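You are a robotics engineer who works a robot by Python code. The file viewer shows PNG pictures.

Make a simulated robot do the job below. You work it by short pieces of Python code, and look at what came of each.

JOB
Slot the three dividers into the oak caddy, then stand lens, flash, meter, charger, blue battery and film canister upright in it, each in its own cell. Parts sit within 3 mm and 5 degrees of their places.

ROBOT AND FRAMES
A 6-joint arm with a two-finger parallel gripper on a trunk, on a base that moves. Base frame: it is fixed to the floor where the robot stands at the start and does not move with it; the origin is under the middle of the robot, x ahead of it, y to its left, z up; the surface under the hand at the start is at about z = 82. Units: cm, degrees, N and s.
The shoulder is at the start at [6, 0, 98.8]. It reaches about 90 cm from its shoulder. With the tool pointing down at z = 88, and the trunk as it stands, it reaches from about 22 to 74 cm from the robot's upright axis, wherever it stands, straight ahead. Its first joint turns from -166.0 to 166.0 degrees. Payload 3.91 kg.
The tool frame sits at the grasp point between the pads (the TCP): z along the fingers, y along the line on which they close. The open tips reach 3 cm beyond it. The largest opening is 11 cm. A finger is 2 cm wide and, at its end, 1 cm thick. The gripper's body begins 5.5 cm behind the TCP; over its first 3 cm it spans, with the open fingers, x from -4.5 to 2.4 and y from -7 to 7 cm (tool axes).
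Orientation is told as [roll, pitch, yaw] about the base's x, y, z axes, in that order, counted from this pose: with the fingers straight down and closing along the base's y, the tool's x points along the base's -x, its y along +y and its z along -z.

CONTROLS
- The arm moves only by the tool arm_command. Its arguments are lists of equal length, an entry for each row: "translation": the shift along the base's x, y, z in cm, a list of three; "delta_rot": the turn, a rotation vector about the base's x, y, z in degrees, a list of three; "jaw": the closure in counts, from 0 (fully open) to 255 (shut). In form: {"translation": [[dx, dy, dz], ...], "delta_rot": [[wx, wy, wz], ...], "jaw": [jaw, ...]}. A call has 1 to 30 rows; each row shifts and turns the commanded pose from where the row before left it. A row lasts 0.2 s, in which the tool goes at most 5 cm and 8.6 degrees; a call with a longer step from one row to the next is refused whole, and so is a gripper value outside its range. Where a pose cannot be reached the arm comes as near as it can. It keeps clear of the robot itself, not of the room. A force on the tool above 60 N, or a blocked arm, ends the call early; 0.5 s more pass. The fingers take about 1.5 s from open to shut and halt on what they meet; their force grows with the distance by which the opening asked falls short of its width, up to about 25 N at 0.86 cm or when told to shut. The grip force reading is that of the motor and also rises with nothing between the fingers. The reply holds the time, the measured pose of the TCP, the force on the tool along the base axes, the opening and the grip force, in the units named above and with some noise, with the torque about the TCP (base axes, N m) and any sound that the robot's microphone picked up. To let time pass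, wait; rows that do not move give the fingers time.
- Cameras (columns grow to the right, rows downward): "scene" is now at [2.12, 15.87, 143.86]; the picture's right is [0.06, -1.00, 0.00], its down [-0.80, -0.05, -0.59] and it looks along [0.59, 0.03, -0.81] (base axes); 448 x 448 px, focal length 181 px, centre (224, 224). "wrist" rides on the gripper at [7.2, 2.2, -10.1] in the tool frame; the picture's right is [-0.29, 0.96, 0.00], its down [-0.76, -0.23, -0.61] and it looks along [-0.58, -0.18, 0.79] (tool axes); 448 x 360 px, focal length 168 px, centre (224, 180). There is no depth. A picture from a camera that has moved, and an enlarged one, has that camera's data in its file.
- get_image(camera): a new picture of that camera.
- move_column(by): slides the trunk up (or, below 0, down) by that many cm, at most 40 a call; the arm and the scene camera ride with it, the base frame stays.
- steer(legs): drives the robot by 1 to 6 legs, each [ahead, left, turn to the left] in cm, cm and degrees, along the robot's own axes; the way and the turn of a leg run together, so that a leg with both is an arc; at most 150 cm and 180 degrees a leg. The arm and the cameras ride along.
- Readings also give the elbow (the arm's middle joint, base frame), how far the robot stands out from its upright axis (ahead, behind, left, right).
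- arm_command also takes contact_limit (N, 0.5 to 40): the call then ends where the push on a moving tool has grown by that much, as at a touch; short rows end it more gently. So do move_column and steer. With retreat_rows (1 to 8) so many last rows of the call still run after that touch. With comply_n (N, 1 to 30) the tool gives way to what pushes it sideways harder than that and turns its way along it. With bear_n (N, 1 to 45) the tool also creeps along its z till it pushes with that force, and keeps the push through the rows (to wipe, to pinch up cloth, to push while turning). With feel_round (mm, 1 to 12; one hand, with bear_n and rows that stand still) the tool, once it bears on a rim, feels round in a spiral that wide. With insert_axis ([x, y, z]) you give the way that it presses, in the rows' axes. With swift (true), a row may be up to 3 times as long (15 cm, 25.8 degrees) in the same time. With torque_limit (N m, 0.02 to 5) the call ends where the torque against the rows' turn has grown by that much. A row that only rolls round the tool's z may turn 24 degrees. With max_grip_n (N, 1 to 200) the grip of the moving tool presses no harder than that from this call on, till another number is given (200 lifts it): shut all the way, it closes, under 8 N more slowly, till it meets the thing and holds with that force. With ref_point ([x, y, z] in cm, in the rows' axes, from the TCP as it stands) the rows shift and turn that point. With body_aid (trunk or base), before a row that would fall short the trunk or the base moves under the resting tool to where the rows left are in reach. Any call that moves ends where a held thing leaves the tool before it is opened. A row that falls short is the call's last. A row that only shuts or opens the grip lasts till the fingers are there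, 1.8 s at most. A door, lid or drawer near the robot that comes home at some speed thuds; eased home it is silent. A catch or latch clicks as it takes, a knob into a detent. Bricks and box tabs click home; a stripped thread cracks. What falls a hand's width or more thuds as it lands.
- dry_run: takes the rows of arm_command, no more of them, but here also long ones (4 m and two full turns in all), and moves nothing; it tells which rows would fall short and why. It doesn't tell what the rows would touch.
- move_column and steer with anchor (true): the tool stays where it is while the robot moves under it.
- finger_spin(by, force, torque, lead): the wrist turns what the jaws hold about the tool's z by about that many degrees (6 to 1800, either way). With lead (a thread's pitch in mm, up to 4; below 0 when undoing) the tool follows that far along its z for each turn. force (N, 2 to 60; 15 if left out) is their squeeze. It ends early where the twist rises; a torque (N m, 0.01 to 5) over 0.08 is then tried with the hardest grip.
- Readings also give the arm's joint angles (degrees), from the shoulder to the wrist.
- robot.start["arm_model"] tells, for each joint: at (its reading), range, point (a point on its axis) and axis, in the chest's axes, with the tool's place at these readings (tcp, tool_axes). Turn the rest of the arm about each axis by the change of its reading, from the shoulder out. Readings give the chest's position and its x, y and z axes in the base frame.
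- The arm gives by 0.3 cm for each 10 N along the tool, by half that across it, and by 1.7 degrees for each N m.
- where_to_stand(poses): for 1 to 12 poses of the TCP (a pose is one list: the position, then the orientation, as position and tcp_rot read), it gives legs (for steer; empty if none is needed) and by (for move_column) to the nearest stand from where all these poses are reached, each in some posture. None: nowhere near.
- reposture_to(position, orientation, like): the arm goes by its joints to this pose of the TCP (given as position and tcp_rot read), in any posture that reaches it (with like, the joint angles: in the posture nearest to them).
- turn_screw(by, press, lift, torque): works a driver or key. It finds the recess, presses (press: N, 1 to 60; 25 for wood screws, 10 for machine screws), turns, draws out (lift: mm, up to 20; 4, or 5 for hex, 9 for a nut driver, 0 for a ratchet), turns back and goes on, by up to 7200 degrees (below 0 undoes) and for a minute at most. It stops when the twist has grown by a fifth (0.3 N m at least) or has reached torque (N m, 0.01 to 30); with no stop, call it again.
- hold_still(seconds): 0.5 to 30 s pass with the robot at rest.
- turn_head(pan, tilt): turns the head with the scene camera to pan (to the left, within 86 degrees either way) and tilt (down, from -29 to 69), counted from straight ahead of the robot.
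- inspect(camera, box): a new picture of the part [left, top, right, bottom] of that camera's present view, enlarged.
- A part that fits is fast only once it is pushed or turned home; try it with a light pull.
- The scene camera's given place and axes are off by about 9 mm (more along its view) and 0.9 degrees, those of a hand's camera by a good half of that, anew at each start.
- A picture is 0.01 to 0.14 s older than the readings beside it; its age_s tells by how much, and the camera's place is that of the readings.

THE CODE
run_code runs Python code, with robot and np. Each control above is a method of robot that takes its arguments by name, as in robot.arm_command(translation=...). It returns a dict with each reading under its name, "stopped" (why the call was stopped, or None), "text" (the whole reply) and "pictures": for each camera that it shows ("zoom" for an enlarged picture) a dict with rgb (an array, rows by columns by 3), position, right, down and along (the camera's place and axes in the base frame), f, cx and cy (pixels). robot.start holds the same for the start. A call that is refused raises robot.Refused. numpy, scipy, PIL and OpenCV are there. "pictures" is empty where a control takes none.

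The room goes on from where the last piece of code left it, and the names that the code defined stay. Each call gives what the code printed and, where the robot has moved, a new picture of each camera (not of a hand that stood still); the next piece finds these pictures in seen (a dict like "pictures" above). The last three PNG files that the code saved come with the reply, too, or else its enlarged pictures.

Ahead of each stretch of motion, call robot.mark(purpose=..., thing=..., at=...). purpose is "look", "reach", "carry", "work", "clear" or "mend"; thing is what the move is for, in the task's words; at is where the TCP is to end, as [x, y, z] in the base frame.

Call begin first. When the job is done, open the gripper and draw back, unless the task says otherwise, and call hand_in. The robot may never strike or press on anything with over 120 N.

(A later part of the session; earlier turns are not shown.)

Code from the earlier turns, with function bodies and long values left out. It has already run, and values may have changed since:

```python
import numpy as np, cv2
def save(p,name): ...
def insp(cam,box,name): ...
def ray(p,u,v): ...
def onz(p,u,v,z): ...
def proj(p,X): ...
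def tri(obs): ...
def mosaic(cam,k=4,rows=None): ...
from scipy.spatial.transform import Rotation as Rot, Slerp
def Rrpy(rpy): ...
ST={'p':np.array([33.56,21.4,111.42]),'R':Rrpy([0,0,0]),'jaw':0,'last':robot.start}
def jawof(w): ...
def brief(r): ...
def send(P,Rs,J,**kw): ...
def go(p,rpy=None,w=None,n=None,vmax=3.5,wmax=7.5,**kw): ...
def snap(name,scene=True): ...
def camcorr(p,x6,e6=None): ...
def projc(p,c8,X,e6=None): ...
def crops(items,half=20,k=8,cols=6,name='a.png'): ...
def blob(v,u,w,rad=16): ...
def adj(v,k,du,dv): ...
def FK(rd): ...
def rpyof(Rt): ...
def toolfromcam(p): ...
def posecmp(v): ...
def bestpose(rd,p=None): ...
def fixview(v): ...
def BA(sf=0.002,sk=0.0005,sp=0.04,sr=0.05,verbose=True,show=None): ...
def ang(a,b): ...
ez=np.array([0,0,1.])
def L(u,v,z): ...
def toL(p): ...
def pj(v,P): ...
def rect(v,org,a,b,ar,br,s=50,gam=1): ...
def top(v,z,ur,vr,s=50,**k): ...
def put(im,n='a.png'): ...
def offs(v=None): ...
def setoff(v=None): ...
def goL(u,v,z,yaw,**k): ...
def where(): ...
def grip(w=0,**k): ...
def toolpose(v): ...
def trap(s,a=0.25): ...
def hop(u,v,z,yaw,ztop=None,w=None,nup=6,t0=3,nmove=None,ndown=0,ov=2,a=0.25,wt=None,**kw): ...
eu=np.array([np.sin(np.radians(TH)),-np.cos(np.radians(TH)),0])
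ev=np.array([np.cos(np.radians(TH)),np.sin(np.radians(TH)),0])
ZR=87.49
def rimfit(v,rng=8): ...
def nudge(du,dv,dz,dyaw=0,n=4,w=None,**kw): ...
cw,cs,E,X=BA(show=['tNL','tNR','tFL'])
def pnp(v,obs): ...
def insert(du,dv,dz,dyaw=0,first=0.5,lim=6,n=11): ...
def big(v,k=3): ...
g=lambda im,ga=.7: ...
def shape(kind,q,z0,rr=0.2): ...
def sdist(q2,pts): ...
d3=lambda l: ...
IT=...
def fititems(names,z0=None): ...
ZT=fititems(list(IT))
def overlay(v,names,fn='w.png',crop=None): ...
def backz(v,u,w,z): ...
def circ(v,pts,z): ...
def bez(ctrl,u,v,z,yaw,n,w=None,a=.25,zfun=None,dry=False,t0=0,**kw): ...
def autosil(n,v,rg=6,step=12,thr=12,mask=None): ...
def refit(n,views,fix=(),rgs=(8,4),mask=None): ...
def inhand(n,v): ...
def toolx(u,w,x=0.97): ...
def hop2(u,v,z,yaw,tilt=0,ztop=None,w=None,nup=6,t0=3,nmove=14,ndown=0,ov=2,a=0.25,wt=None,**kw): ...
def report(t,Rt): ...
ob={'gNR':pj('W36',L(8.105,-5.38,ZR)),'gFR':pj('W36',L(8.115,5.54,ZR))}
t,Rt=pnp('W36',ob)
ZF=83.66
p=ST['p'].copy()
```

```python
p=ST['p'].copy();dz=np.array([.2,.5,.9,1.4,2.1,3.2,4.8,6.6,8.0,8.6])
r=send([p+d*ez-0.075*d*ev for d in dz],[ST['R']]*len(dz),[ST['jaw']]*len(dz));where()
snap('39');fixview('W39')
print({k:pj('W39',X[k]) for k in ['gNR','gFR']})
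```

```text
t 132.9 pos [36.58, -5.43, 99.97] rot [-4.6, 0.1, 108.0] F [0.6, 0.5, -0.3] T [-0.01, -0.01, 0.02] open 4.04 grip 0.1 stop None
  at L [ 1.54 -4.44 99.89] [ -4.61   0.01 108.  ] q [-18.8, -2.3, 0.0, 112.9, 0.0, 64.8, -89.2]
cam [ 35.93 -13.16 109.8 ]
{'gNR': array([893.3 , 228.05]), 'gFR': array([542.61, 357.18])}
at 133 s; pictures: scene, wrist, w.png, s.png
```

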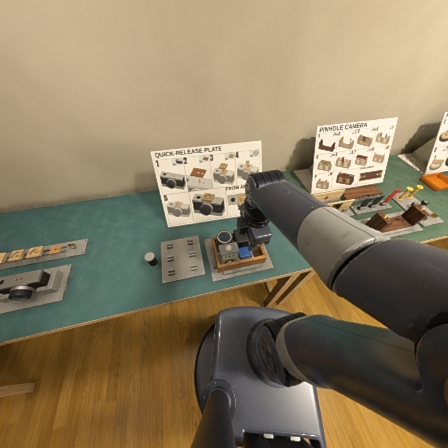

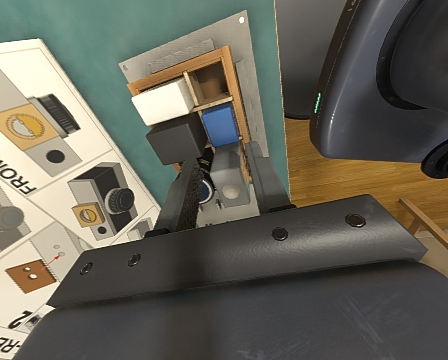

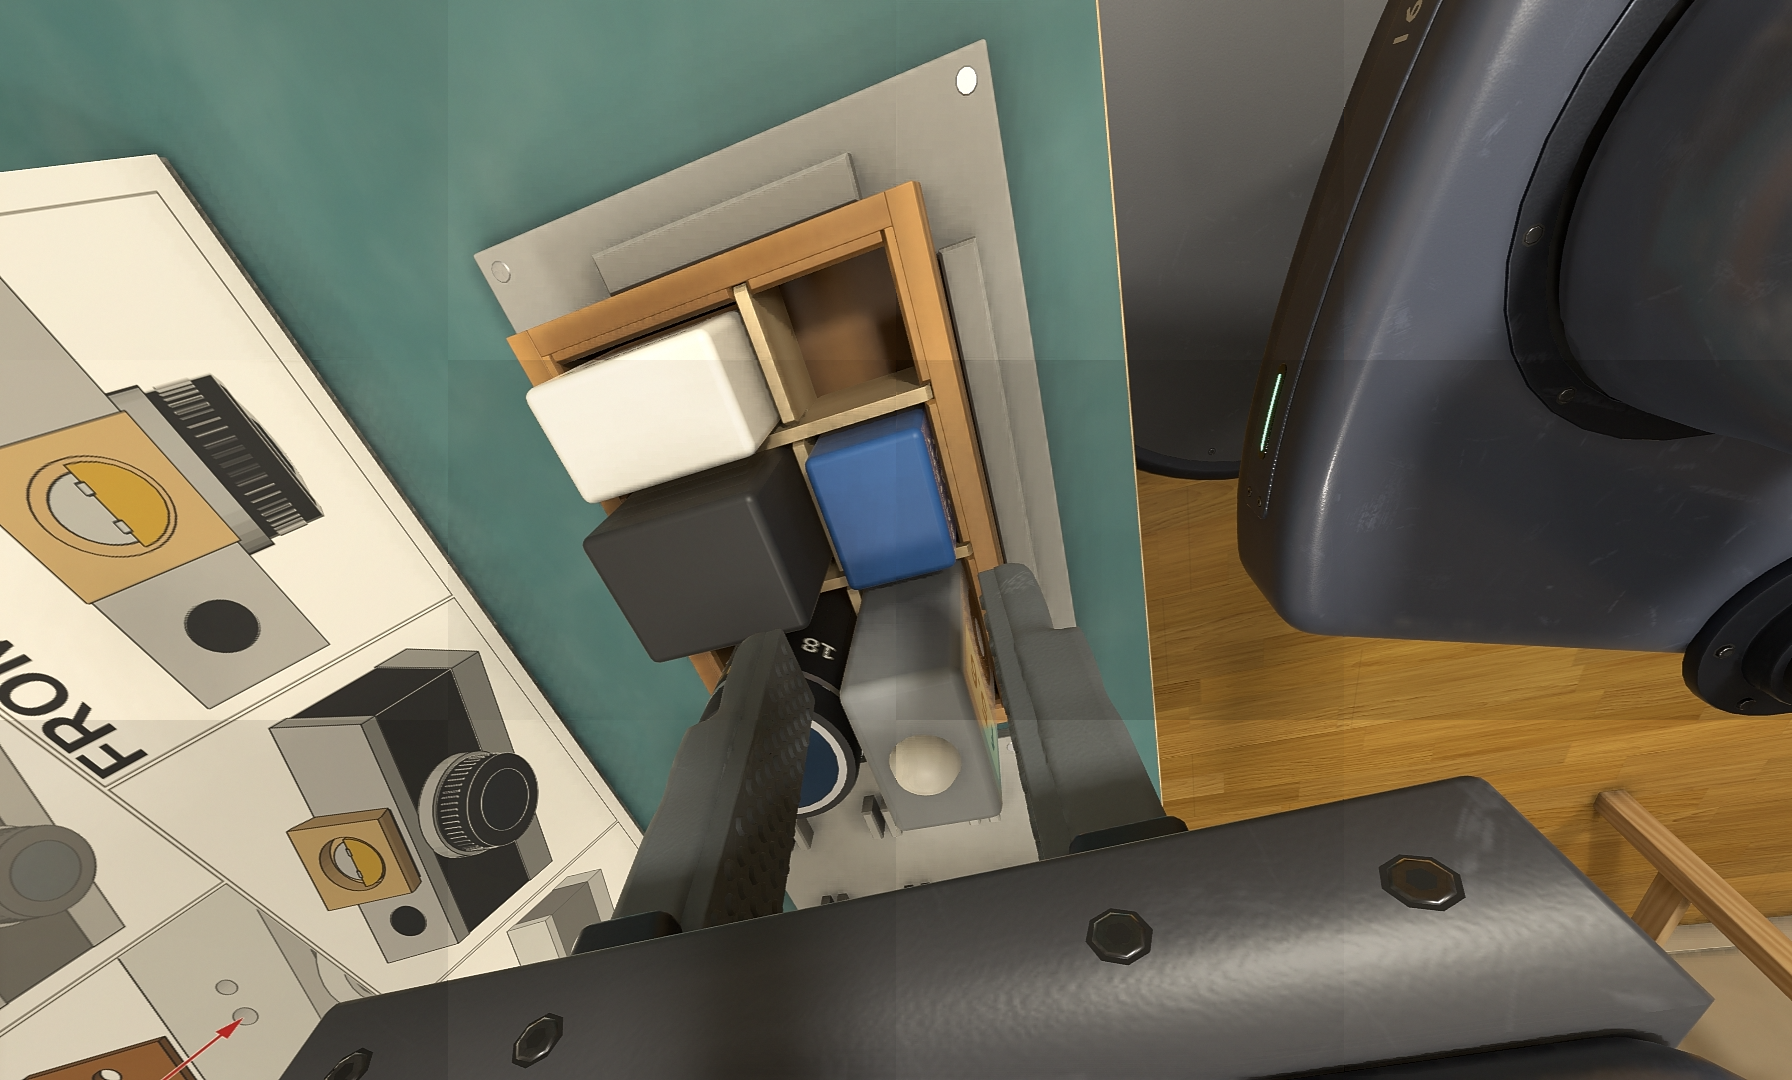

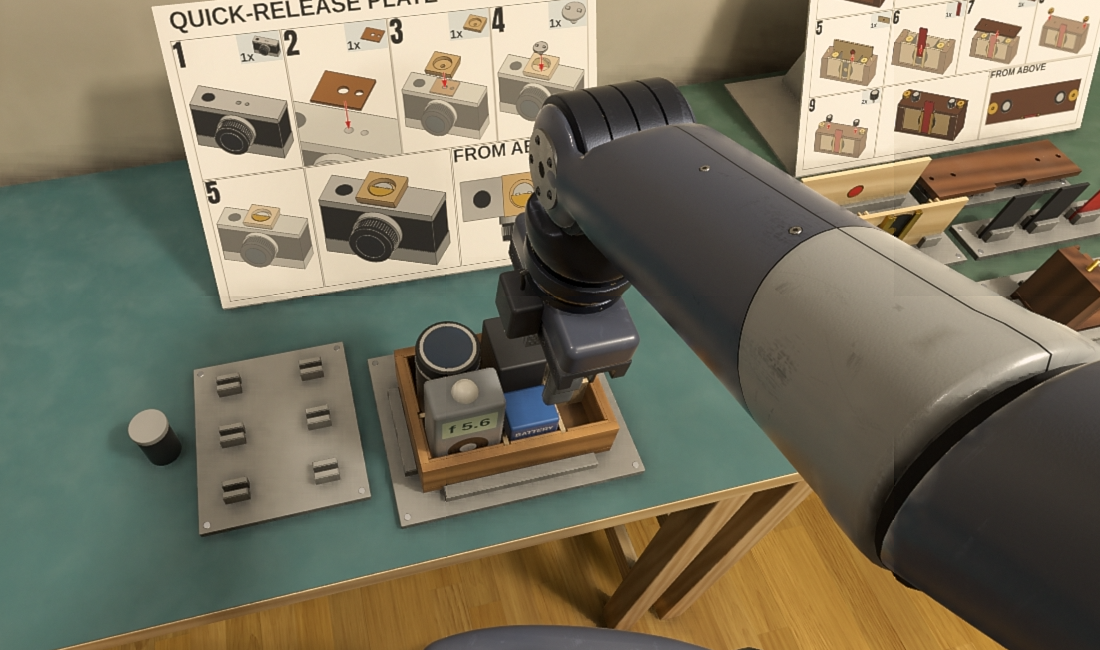

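```python
t,Rt=pnp('W39',{'gNR':(892.5,225),'gFR':(542.5,356.3),'kFR':(507.5,338.5)})
IT['batt'].update(q=np.array([1.35,-3.1,90,3.64,4.38,5.65]),z0=ZF);IT['meter'].update(q=np.array([-4.6,-3.2,0,6.05,3.66,10.42]),z0=ZF)
refit('charger',['W39'],fix=(3,4,5),rgs=(6,3));refit('flash',['W39'],fix=(2,3,4,5),rgs=(6,3),mask=lambda p:p[0]<735 and p[1]>515)
refit('batt',['W39'],fix=(3,4,5),rgs=(6,3),mask=lambda p:p[1]>440);refit('meter',['W39'],fix=(3,4,5),rgs=(6,3),mask=lambda p:p[1]>620)
overlay('W39',['flash','charger','batt','meter'],fn='a.png',crop=(450,150,1100,880))
robot.mark(purpose='reach',thing='film canister',at=L(-31.5,3.55,89.2).tolist())
r=hop2(-31.5,3.55,92.6,107.9,tilt=0,nup=1,t0=0,nmove=13,ndown=8,ov=7,w=5.2)
snap('40',scene=False);fixview('W40')
print({k:pj('W40',X[k]) for k in ['rNL','rFL','pNR','in1']})
overlay('W40',['can'])
```

```text
W39 res 1.2234000665369535 [-0.01  0.04  0.03  0.01  0.   -0.09] [ 1.47 -4.42 99.91] [ -4.61   0.01 107.91]
charger [ 5.93  2.26 89.83  5.66  3.24  6.6 ] n 43 med 0.2976894889770847
flash [1.45 2.4  0.   4.44 5.66 7.73] n 22 med 0.11105678204697256
batt [ 1.31 -3.13 90.3   3.64  4.38  5.65] n 29 med 0.07666975888321304
meter [-4.58 -3.2   0.39  6.05  3.66 10.42] n 43 med 0.17272670018405734
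t 136.2 pos [34.19, 28.6, 92.67] rot [-0.2, -0.2, 108.3] F [0.1, 0.7, -1.0] T [-0.01, 0.02, 0.0] open 5.26 grip 0.1 stop None
  at L [-31.64   3.6   92.59] [ -0.2   -0.19 108.25] q [-61.1, 36.8, 0.0, 77.4, 0.0, 65.5, -47.1]
cam [ 34.21  21.06 102.68]
{'rNL': array([1181.46,  273.02]), 'rFL': array([603.06, 462.25]), 'pNR': array([ 850.26, 1017.35]), 'in1': array([255.3 , 427.46])}
at 136 s; pictures: scene, wrist, a.png, w.png
```

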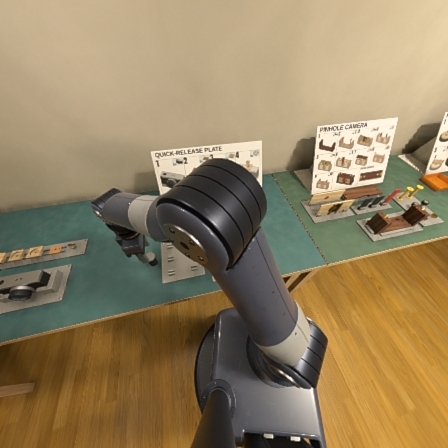

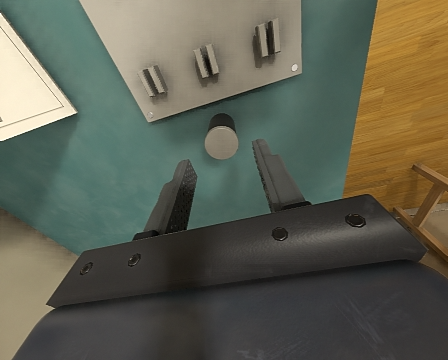

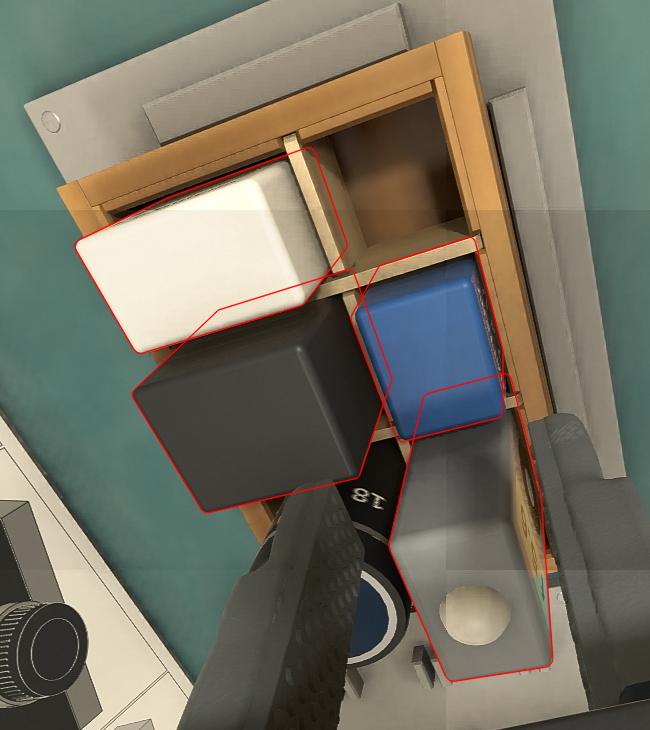

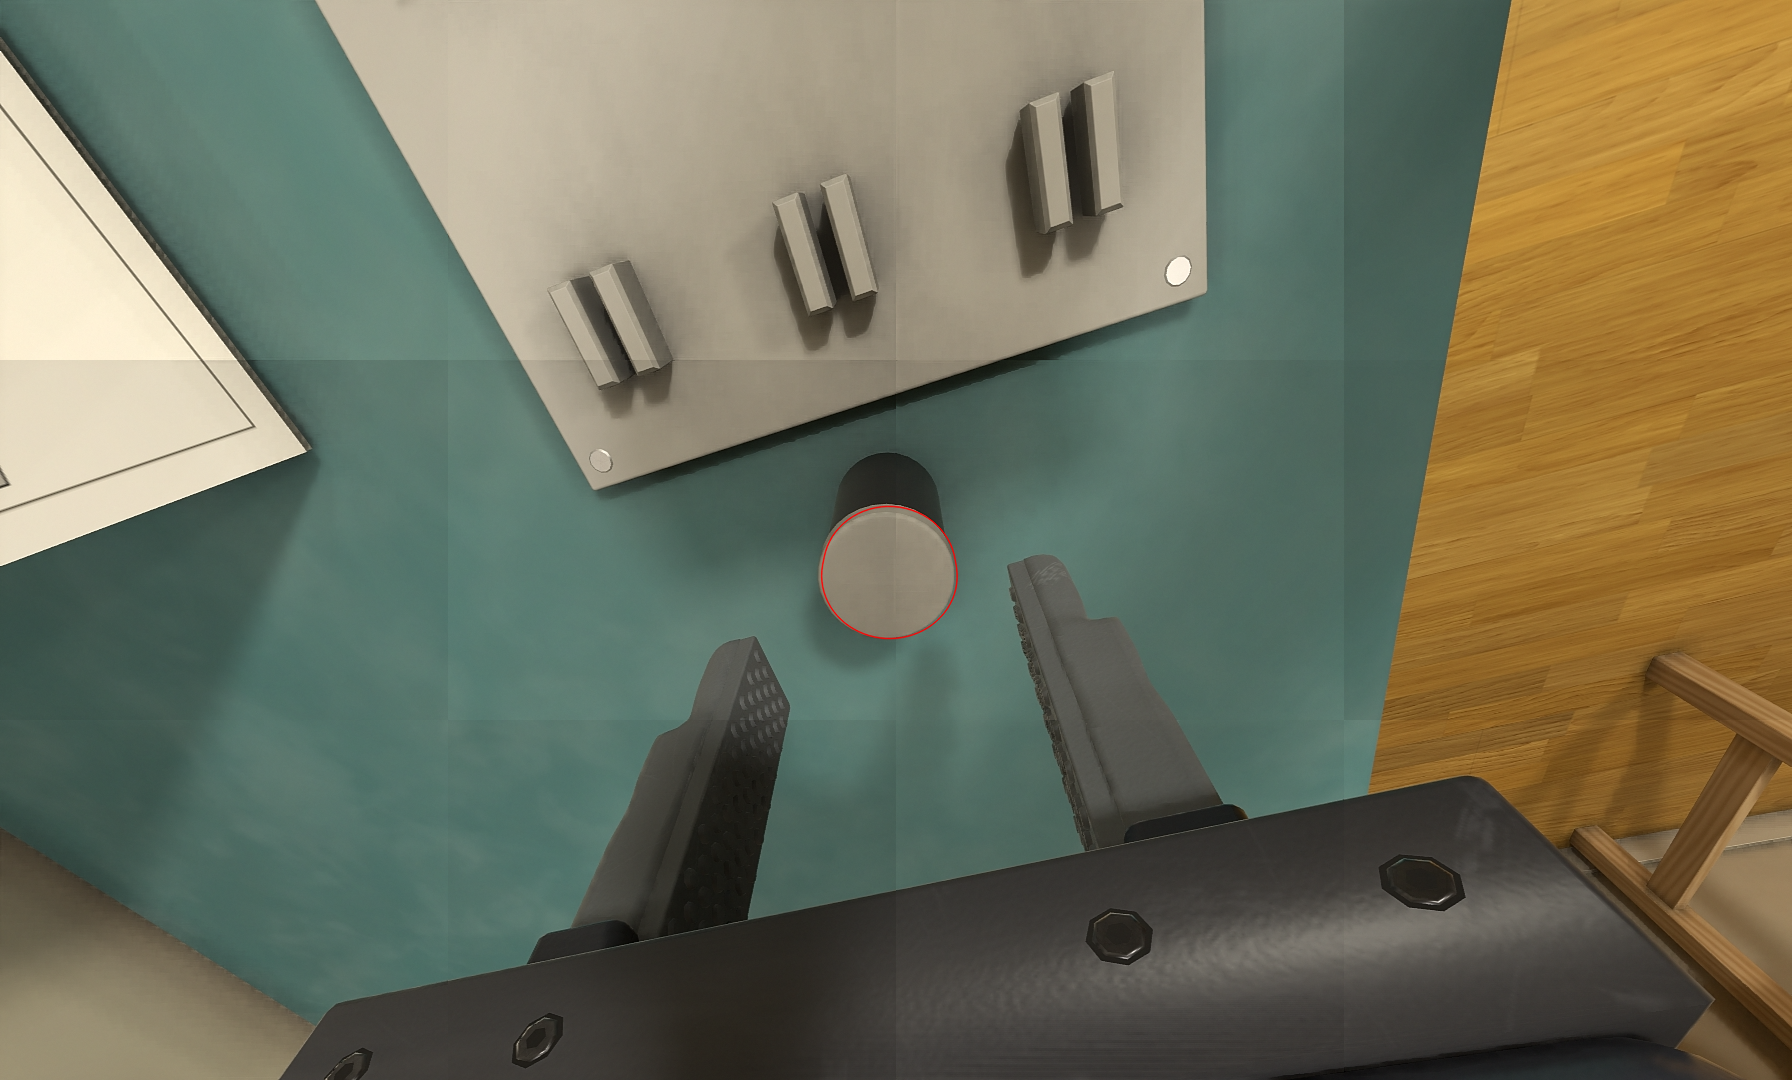

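```python
t,Rt=pnp('W40',{'rNL':blob('W40',1178,271,22),'rFL':(601,460.5),'in1':(254,426.5)})
refit('can',['W40'],fix=(3,),rgs=(6,3))
q=IT['can']['q'];print('body r',np.linalg.norm(toL(backz('W40',888,452.5,ZT+.1))[:2]-q[:2]))
tl=toL(t)
r=nudge(q[0]-tl[0]-0.08,q[1]-tl[1],89.2-tl[2],0,n=5,w=4.6)
r=grip(0,max_grip_n=15)
snap('41',scene=False);fixview('W41')
print({k:pj('W41',X[k]) for k in ['rNL','rFL','in1']})
refit('can',['W41'],fix=(3,),rgs=(8,4,3));overlay('W41',['can'])
hold=inhand('can','W41')
```

```text
W40 res 0.35114087015006135 [-0.06  0.03  0.05  0.01  0.01 -0.03] [-31.72   3.51  92.63] [ -0.17  -0.17 108.24]
can [-31.5    3.58   3.31   5.11] n 36 med 0.2709839876914586
body r 1.5382210665071254
t 137.7 pos [34.37, 28.48, 89.29] rot [-0.1, -0.1, 108.3] F [0.1, 0.3, 0.4] T [-0.03, 0.0, -0.04] open 4.62 grip 0.1 stop None
  at L [-31.51   3.75  89.23] [ -0.15  -0.13 108.25] q [-60.9, 39.6, 0.0, 79.3, 0.0, 60.8, -47.3]
t 138.7 pos [34.35, 28.39, 89.19] rot [0.0, 0.2, 108.2] F [0.8, 0.2, 0.1] T [-0.01, 0.02, 0.0] open 3.16 grip 14.0 stop None
cam [34.57 20.94 99.26]
{'rNL': array([1248.31,  294.16]), 'rFL': array([564.76, 512.09]), 'in1': array([154.05, 474.76])}
can [-31.46   3.75   3.32   5.11] n 40 med 0.38963965423130276
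hold [0.03 0.01 7.15] tool [-31.5    3.75  89.16] [ -0.01   0.1  108.21] rel yaw 0
at 139 s; pictures: scene, wrist, w.png
```

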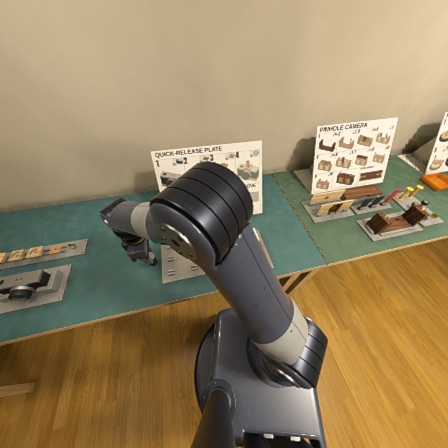

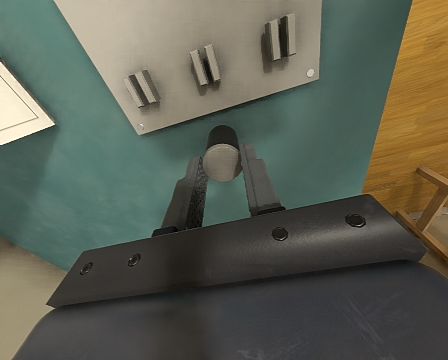

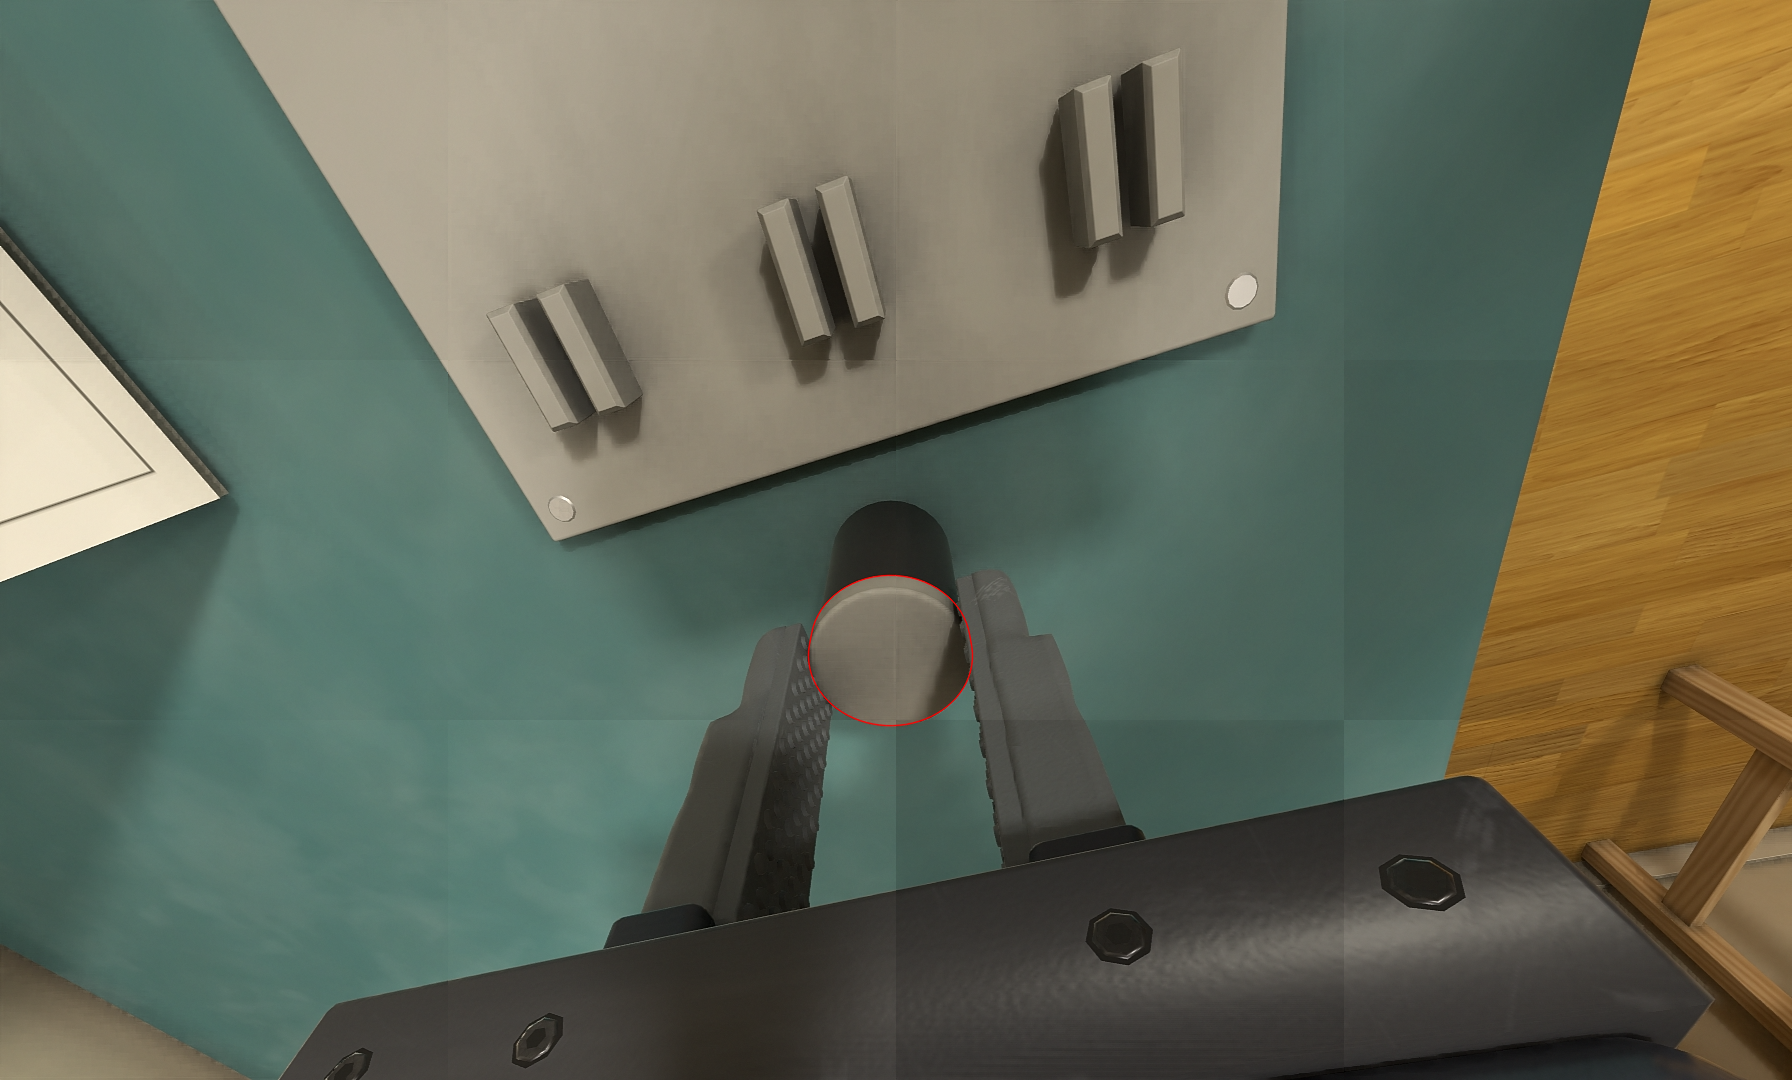

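```python
robot.mark(purpose='carry',thing='film canister',at=L(5.97,-3.73,90.9).tolist())
r=hop2(6.07,-3.82,95.8,107.9,tilt=4.2,ztop=104.2,nup=10,t0=3,nmove=14,ndown=8,ov=3)
snap('42');fixview('W42')
print({k:pj('W42',X[k]) for k in ['gNR','gFR','kFR','kNR']})
```

```text
t 143.6 pos [38.46, -9.47, 96.08] rot [-4.5, 0.1, 108.0] F [0.1, 0.9, -0.5] T [0.01, 0.0, 0.0] open 3.16 grip 13.4 stop None
  at L [ 5.88 -3.8  96.  ] [ -4.49  -0.01 108.02] q [-9.5, 3.0, 0.0, 115.8, 0.9, 56.8, -99.0]
cam [ 37.78 -17.17 105.94]
{'gNR': array([953.58, 432.28]), 'gFR': array([583.04, 538.96]), 'kFR': array([546.57, 521.79]), 'kNR': array([976.92, 393.01])}
at 144 s; pictures: scene, wrist, w.png, s.png
```

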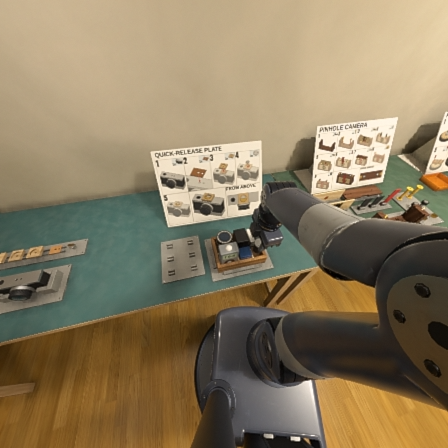

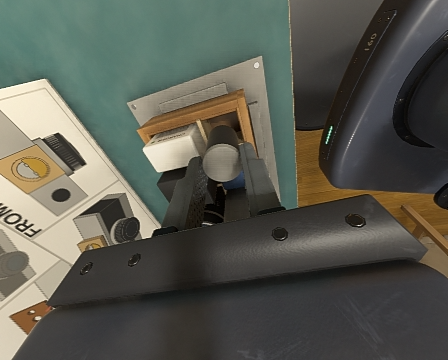

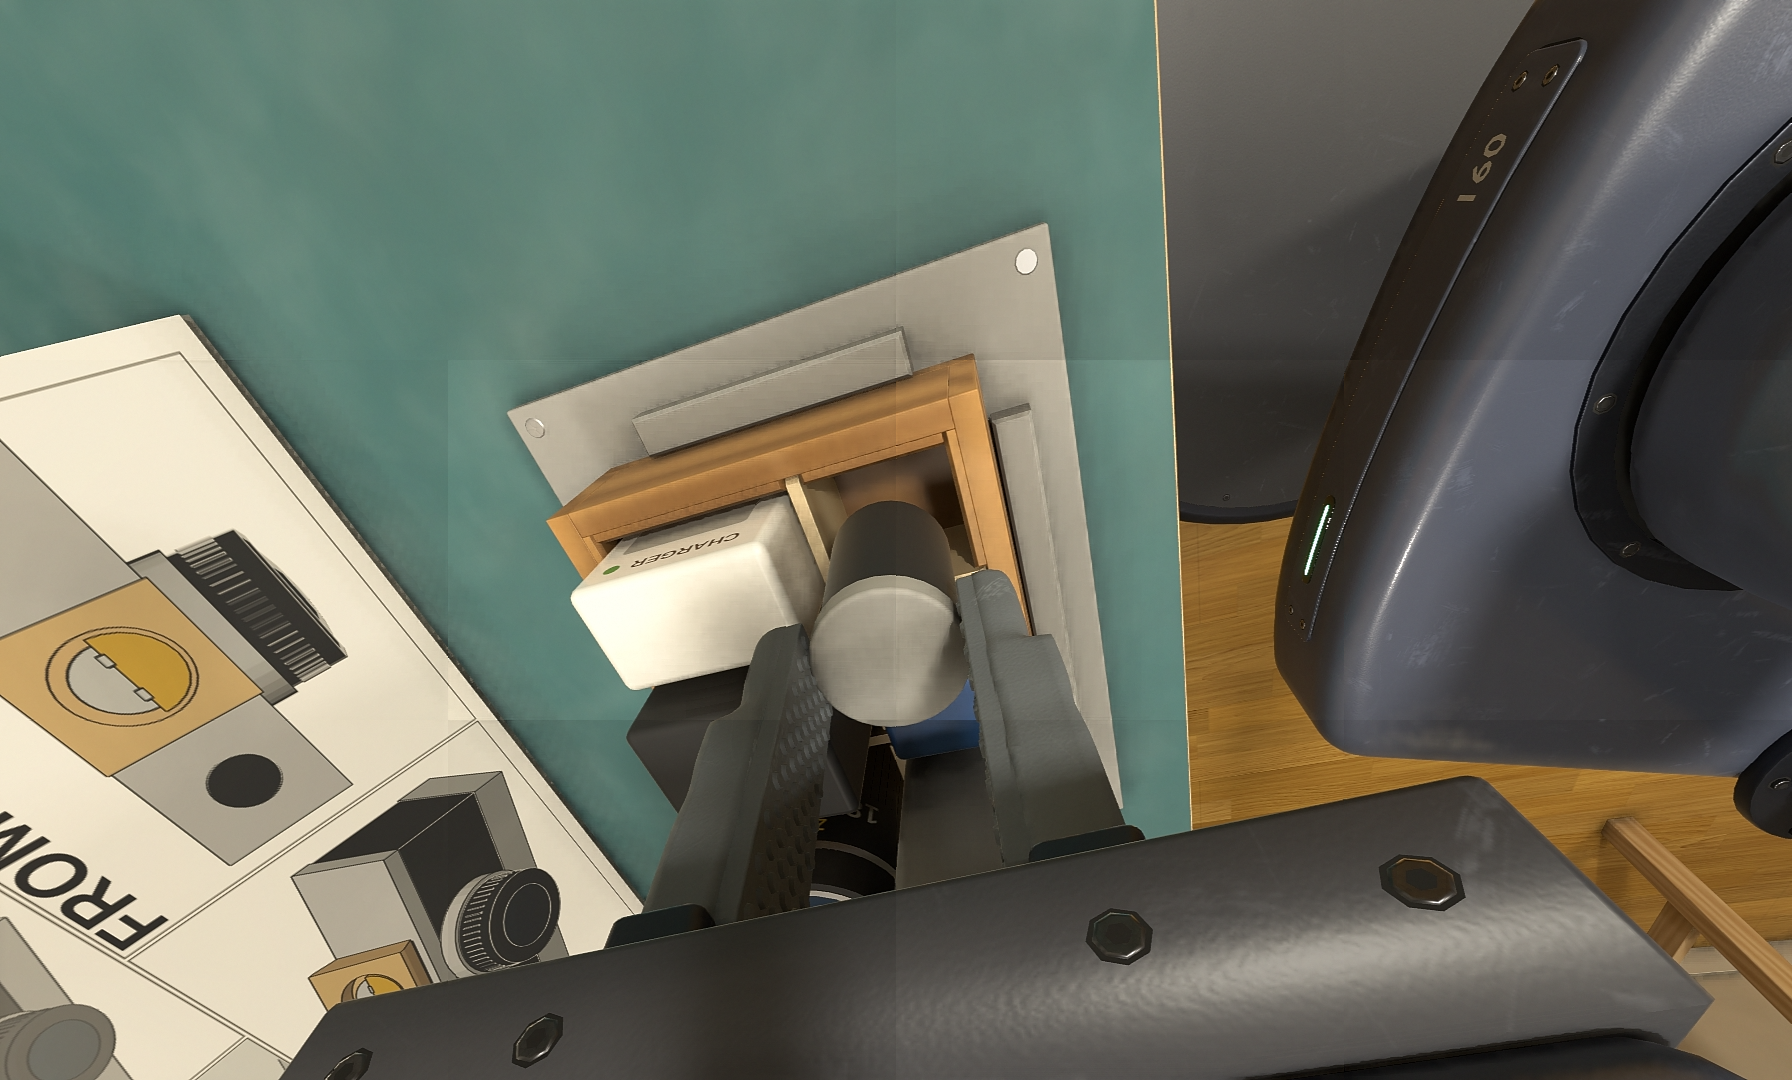

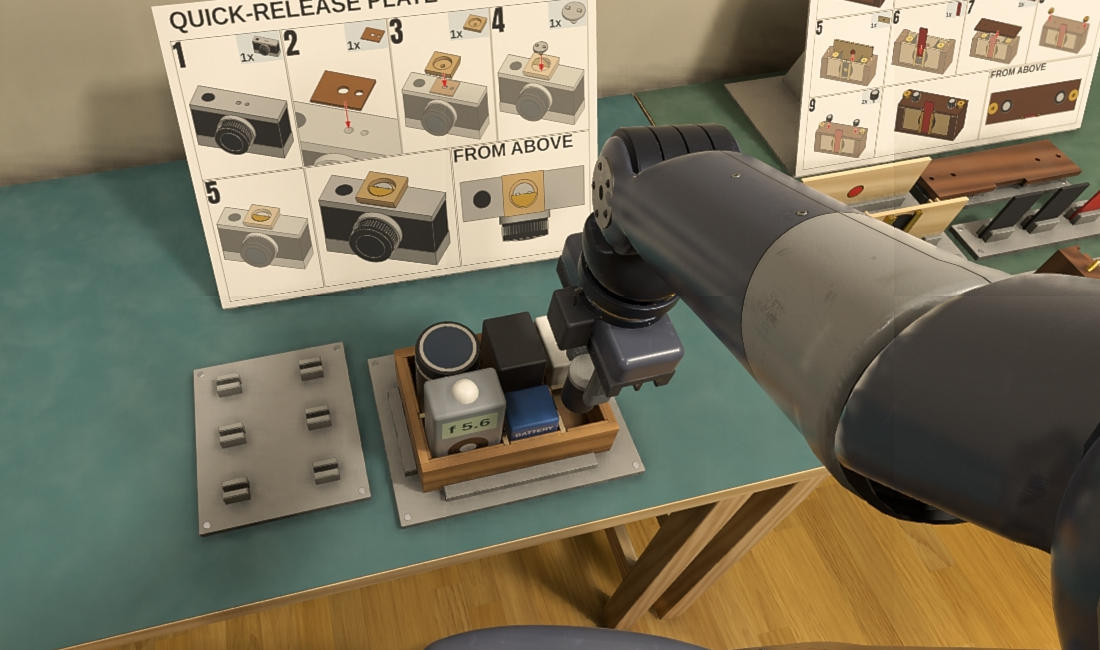

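```python
t,Rt=pnp('W42',{'gNR':(954,429),'gFR':(583,537.5),'kFR':(547,520.5)});report(t,Rt)
b=toL(t+Rt@hold)
du,dv=5.97-b[0],-3.2-b[1];print(du,dv)
assert abs(du)<.3 and abs(dv)<.3
r=insert(du*0.8,dv,83.74-b[2]+0.08,0,lim=4)
snap('43');fixview('W43')
print({k:pj('W43',X[k]) for k in ['gNR','gFR','kFR','kNR']})
```

```text
W42 res 0.7815103630214253 [ 0.01  0.05  0.01  0.01  0.01 -0.04] [ 5.81 -3.8  96.01] [ -4.47  -0.01 107.99]
tilt 4.468375943302398 -0.03804789053373539 tcp [ 5.81 -3.8  96.01] bottom centre [ 5.83 -3.25 88.89]
0.14145537559286048 0.05065316676061382
t 146.6 pos [38.6, -9.54, 90.91] rot [-4.5, 0.0, 108.0] F [0.0, 0.8, 1.6] T [-0.03, 0.02, -0.01] open 3.16 grip 13.7 stop None
  at L [ 6.04 -3.74 90.87] [ -4.49  -0.06 107.98] q [-9.1, 9.5, 0.0, 120.3, 1.1, 45.8, -99.6]
cam [ 37.95 -17.24 100.75]
{'gNR': array([958.82, 514.54]), 'gFR': array([493.41, 635.08]), 'kFR': array([446.03, 615.11]), 'kNR': array([989.82, 466.74])}
at 147 s; pictures: scene, wrist, w.png, s.png
```

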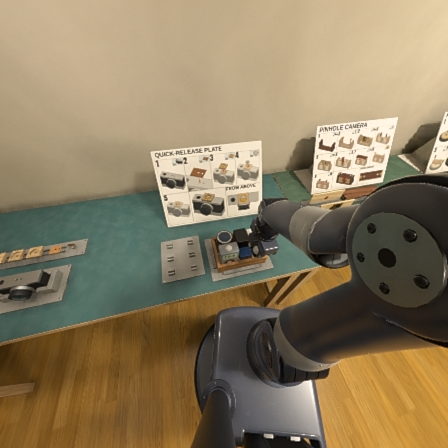

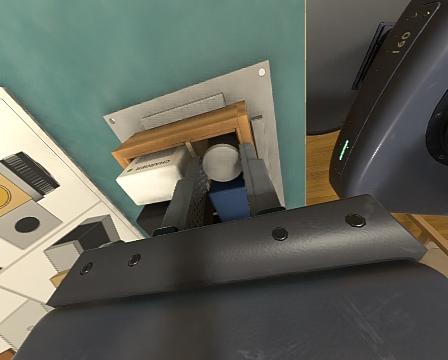

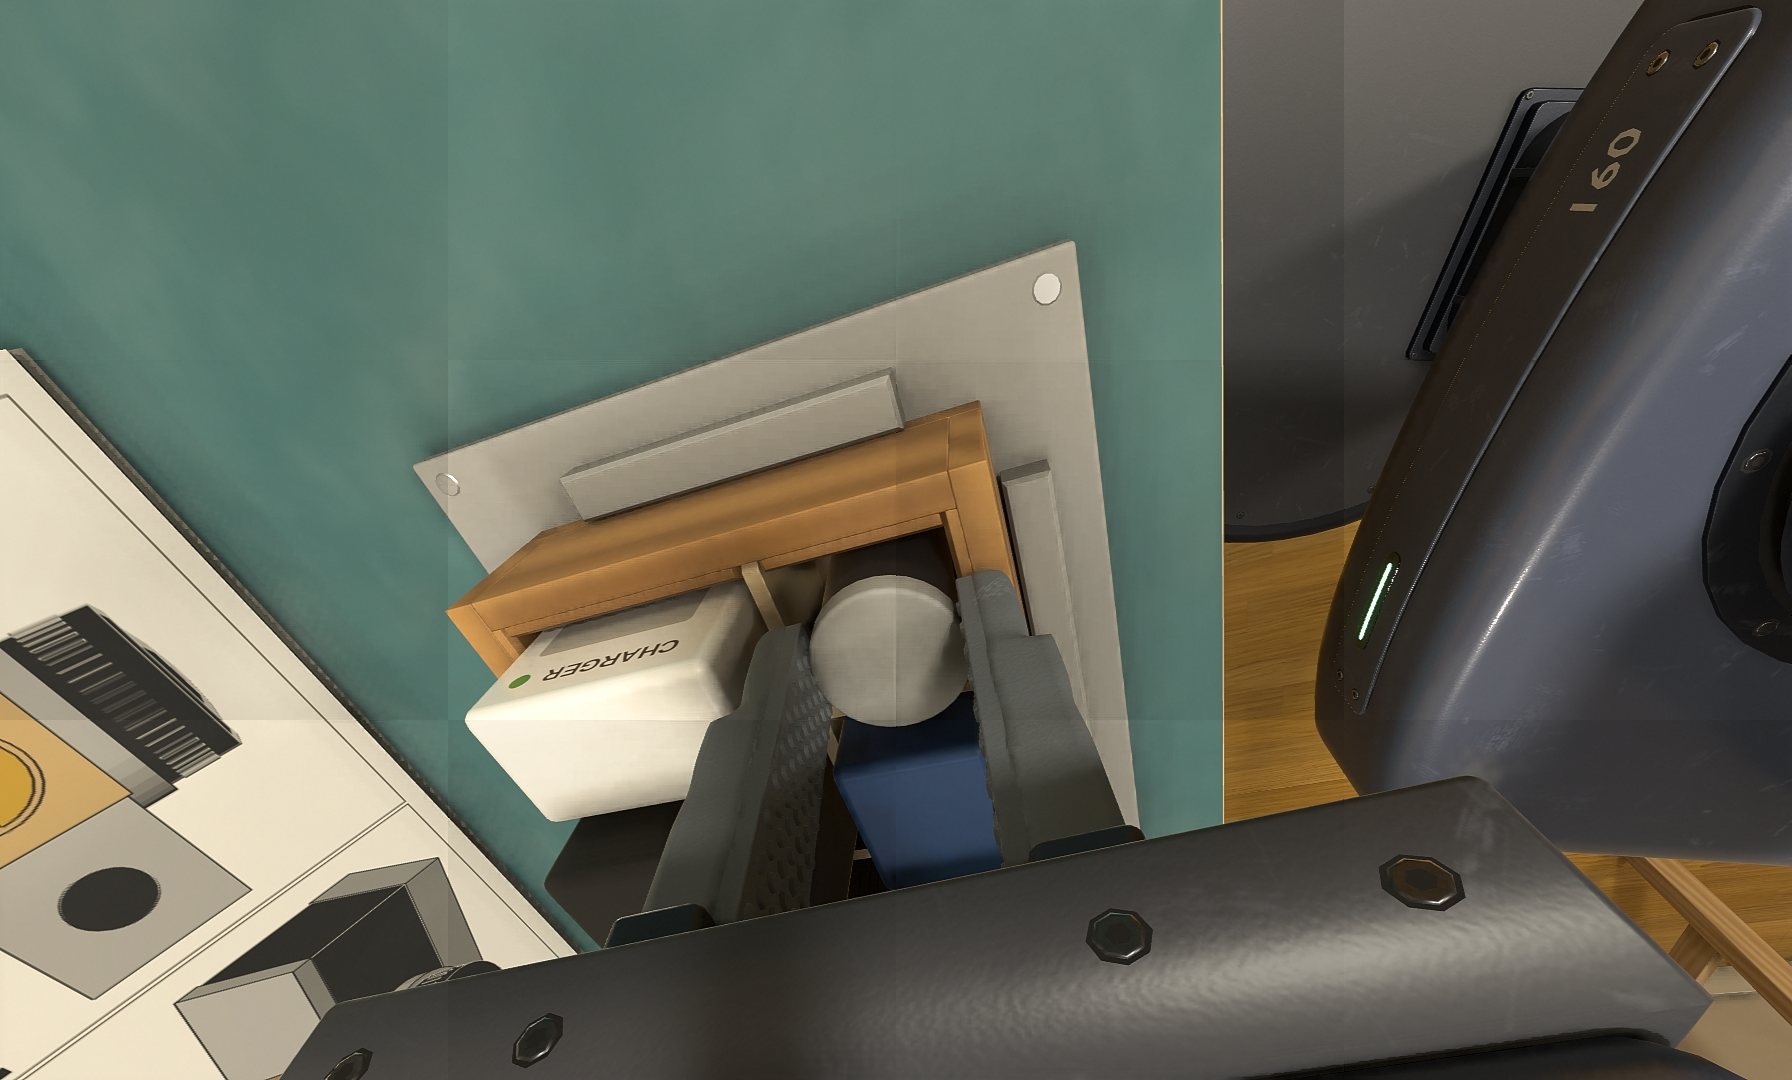

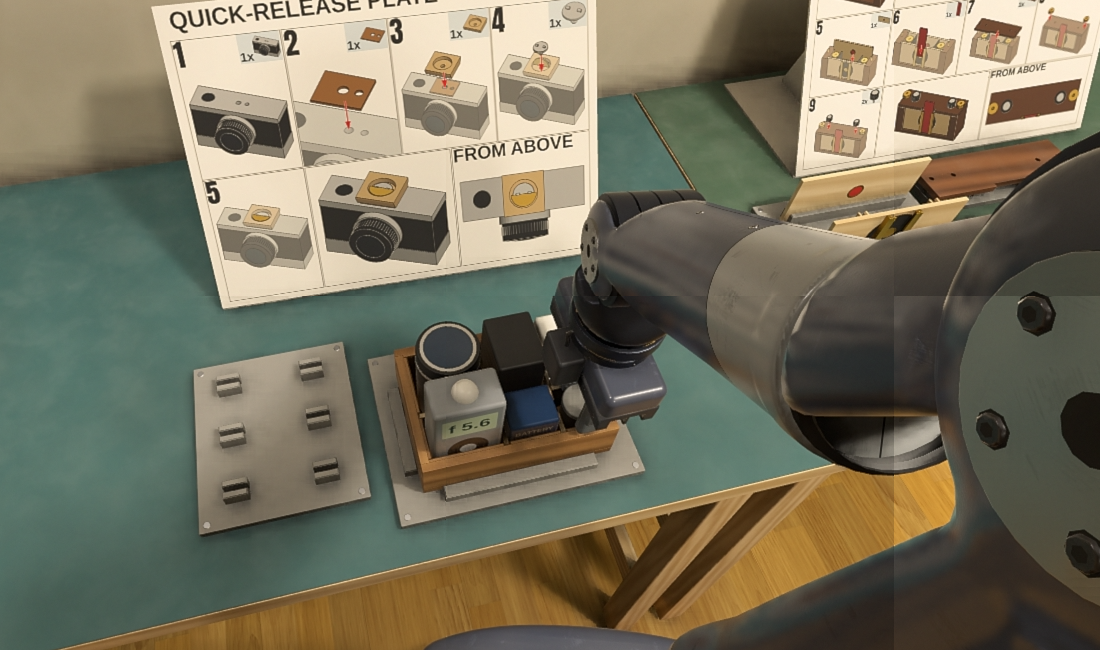

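```python
t,Rt=pnp('W43',{'gNR':(956.5,509),'gFR':(493,631.5),'kFR':(446,611)});report(t,Rt)
robot.mark(purpose='clear',thing='film canister',at=L(4,-2,107).tolist())
r=grip(3.6)
p=ST['p'].copy();R0=ST['R'];dz=np.array([.2,.5,.9,1.4,2.1,3.2,4.8,6.7,8.7,10.7,12.6,14.2,15.4,16.0]);e=trap((np.arange(1,15)-6)/8,.4)
rv=(Rrpy([0,0,107.9])*R0.inv()).as_rotvec()
r=send([p+d*ez-0.075*min(d,5)*ev+x*(-2*eu+2*ev) for d,x in zip(dz,e)],[Rot.from_rotvec(rv*x)*R0 for x in e],np.round(ST['jaw']*(1-e)));where()
snap('44');fixview('W44')
print({k:pj('W44',X[k]) for k in ['gNR','gFR','kFR','kNR','kNL','kFL']})
```

```text
W43 res 0.6058230465586121 [-0.04  0.06  0.09  0.01  0.01 -0.04] [ 5.93 -3.77 90.95] [ -4.48  -0.06 107.96]
tilt 4.483857223648738 -0.09065327779707391 tcp [ 5.93 -3.77 90.95] bottom centre [ 5.95 -3.21 83.83]
t 147.7 pos [38.56, -9.49, 90.85] rot [-4.2, 0.1, 108.0] F [-0.4, -0.4, 1.1] T [0.0, 0.04, -0.01] open 3.6 grip 0.0 stop None
t 150.8 pos [39.56, -7.02, 106.92] rot [-0.2, 0.0, 108.0] F [0.1, 0.3, 0.3] T [0.01, 0.03, -0.01] open 10.76 grip 0.1 stop None
  at L [  4.    -2.13 106.87] [ -0.31  -0.04 107.99] q [-13.8, -0.1, 0.0, 98.3, 0.1, 81.4, -94.2]
cam [ 39.51 -14.73 116.96]
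{'gNR': array([949.18, 291.77]), 'gFR': array([676.14, 386.85]), 'kFR': array([649.71, 373.02]), 'kNR': array([964.98, 261.15]), 'kNL': array([1043.92,  664.77]), 'kFL': array([813.19, 720.8 ])}
at 151 s; pictures: scene, wrist, w.png, s.png
```

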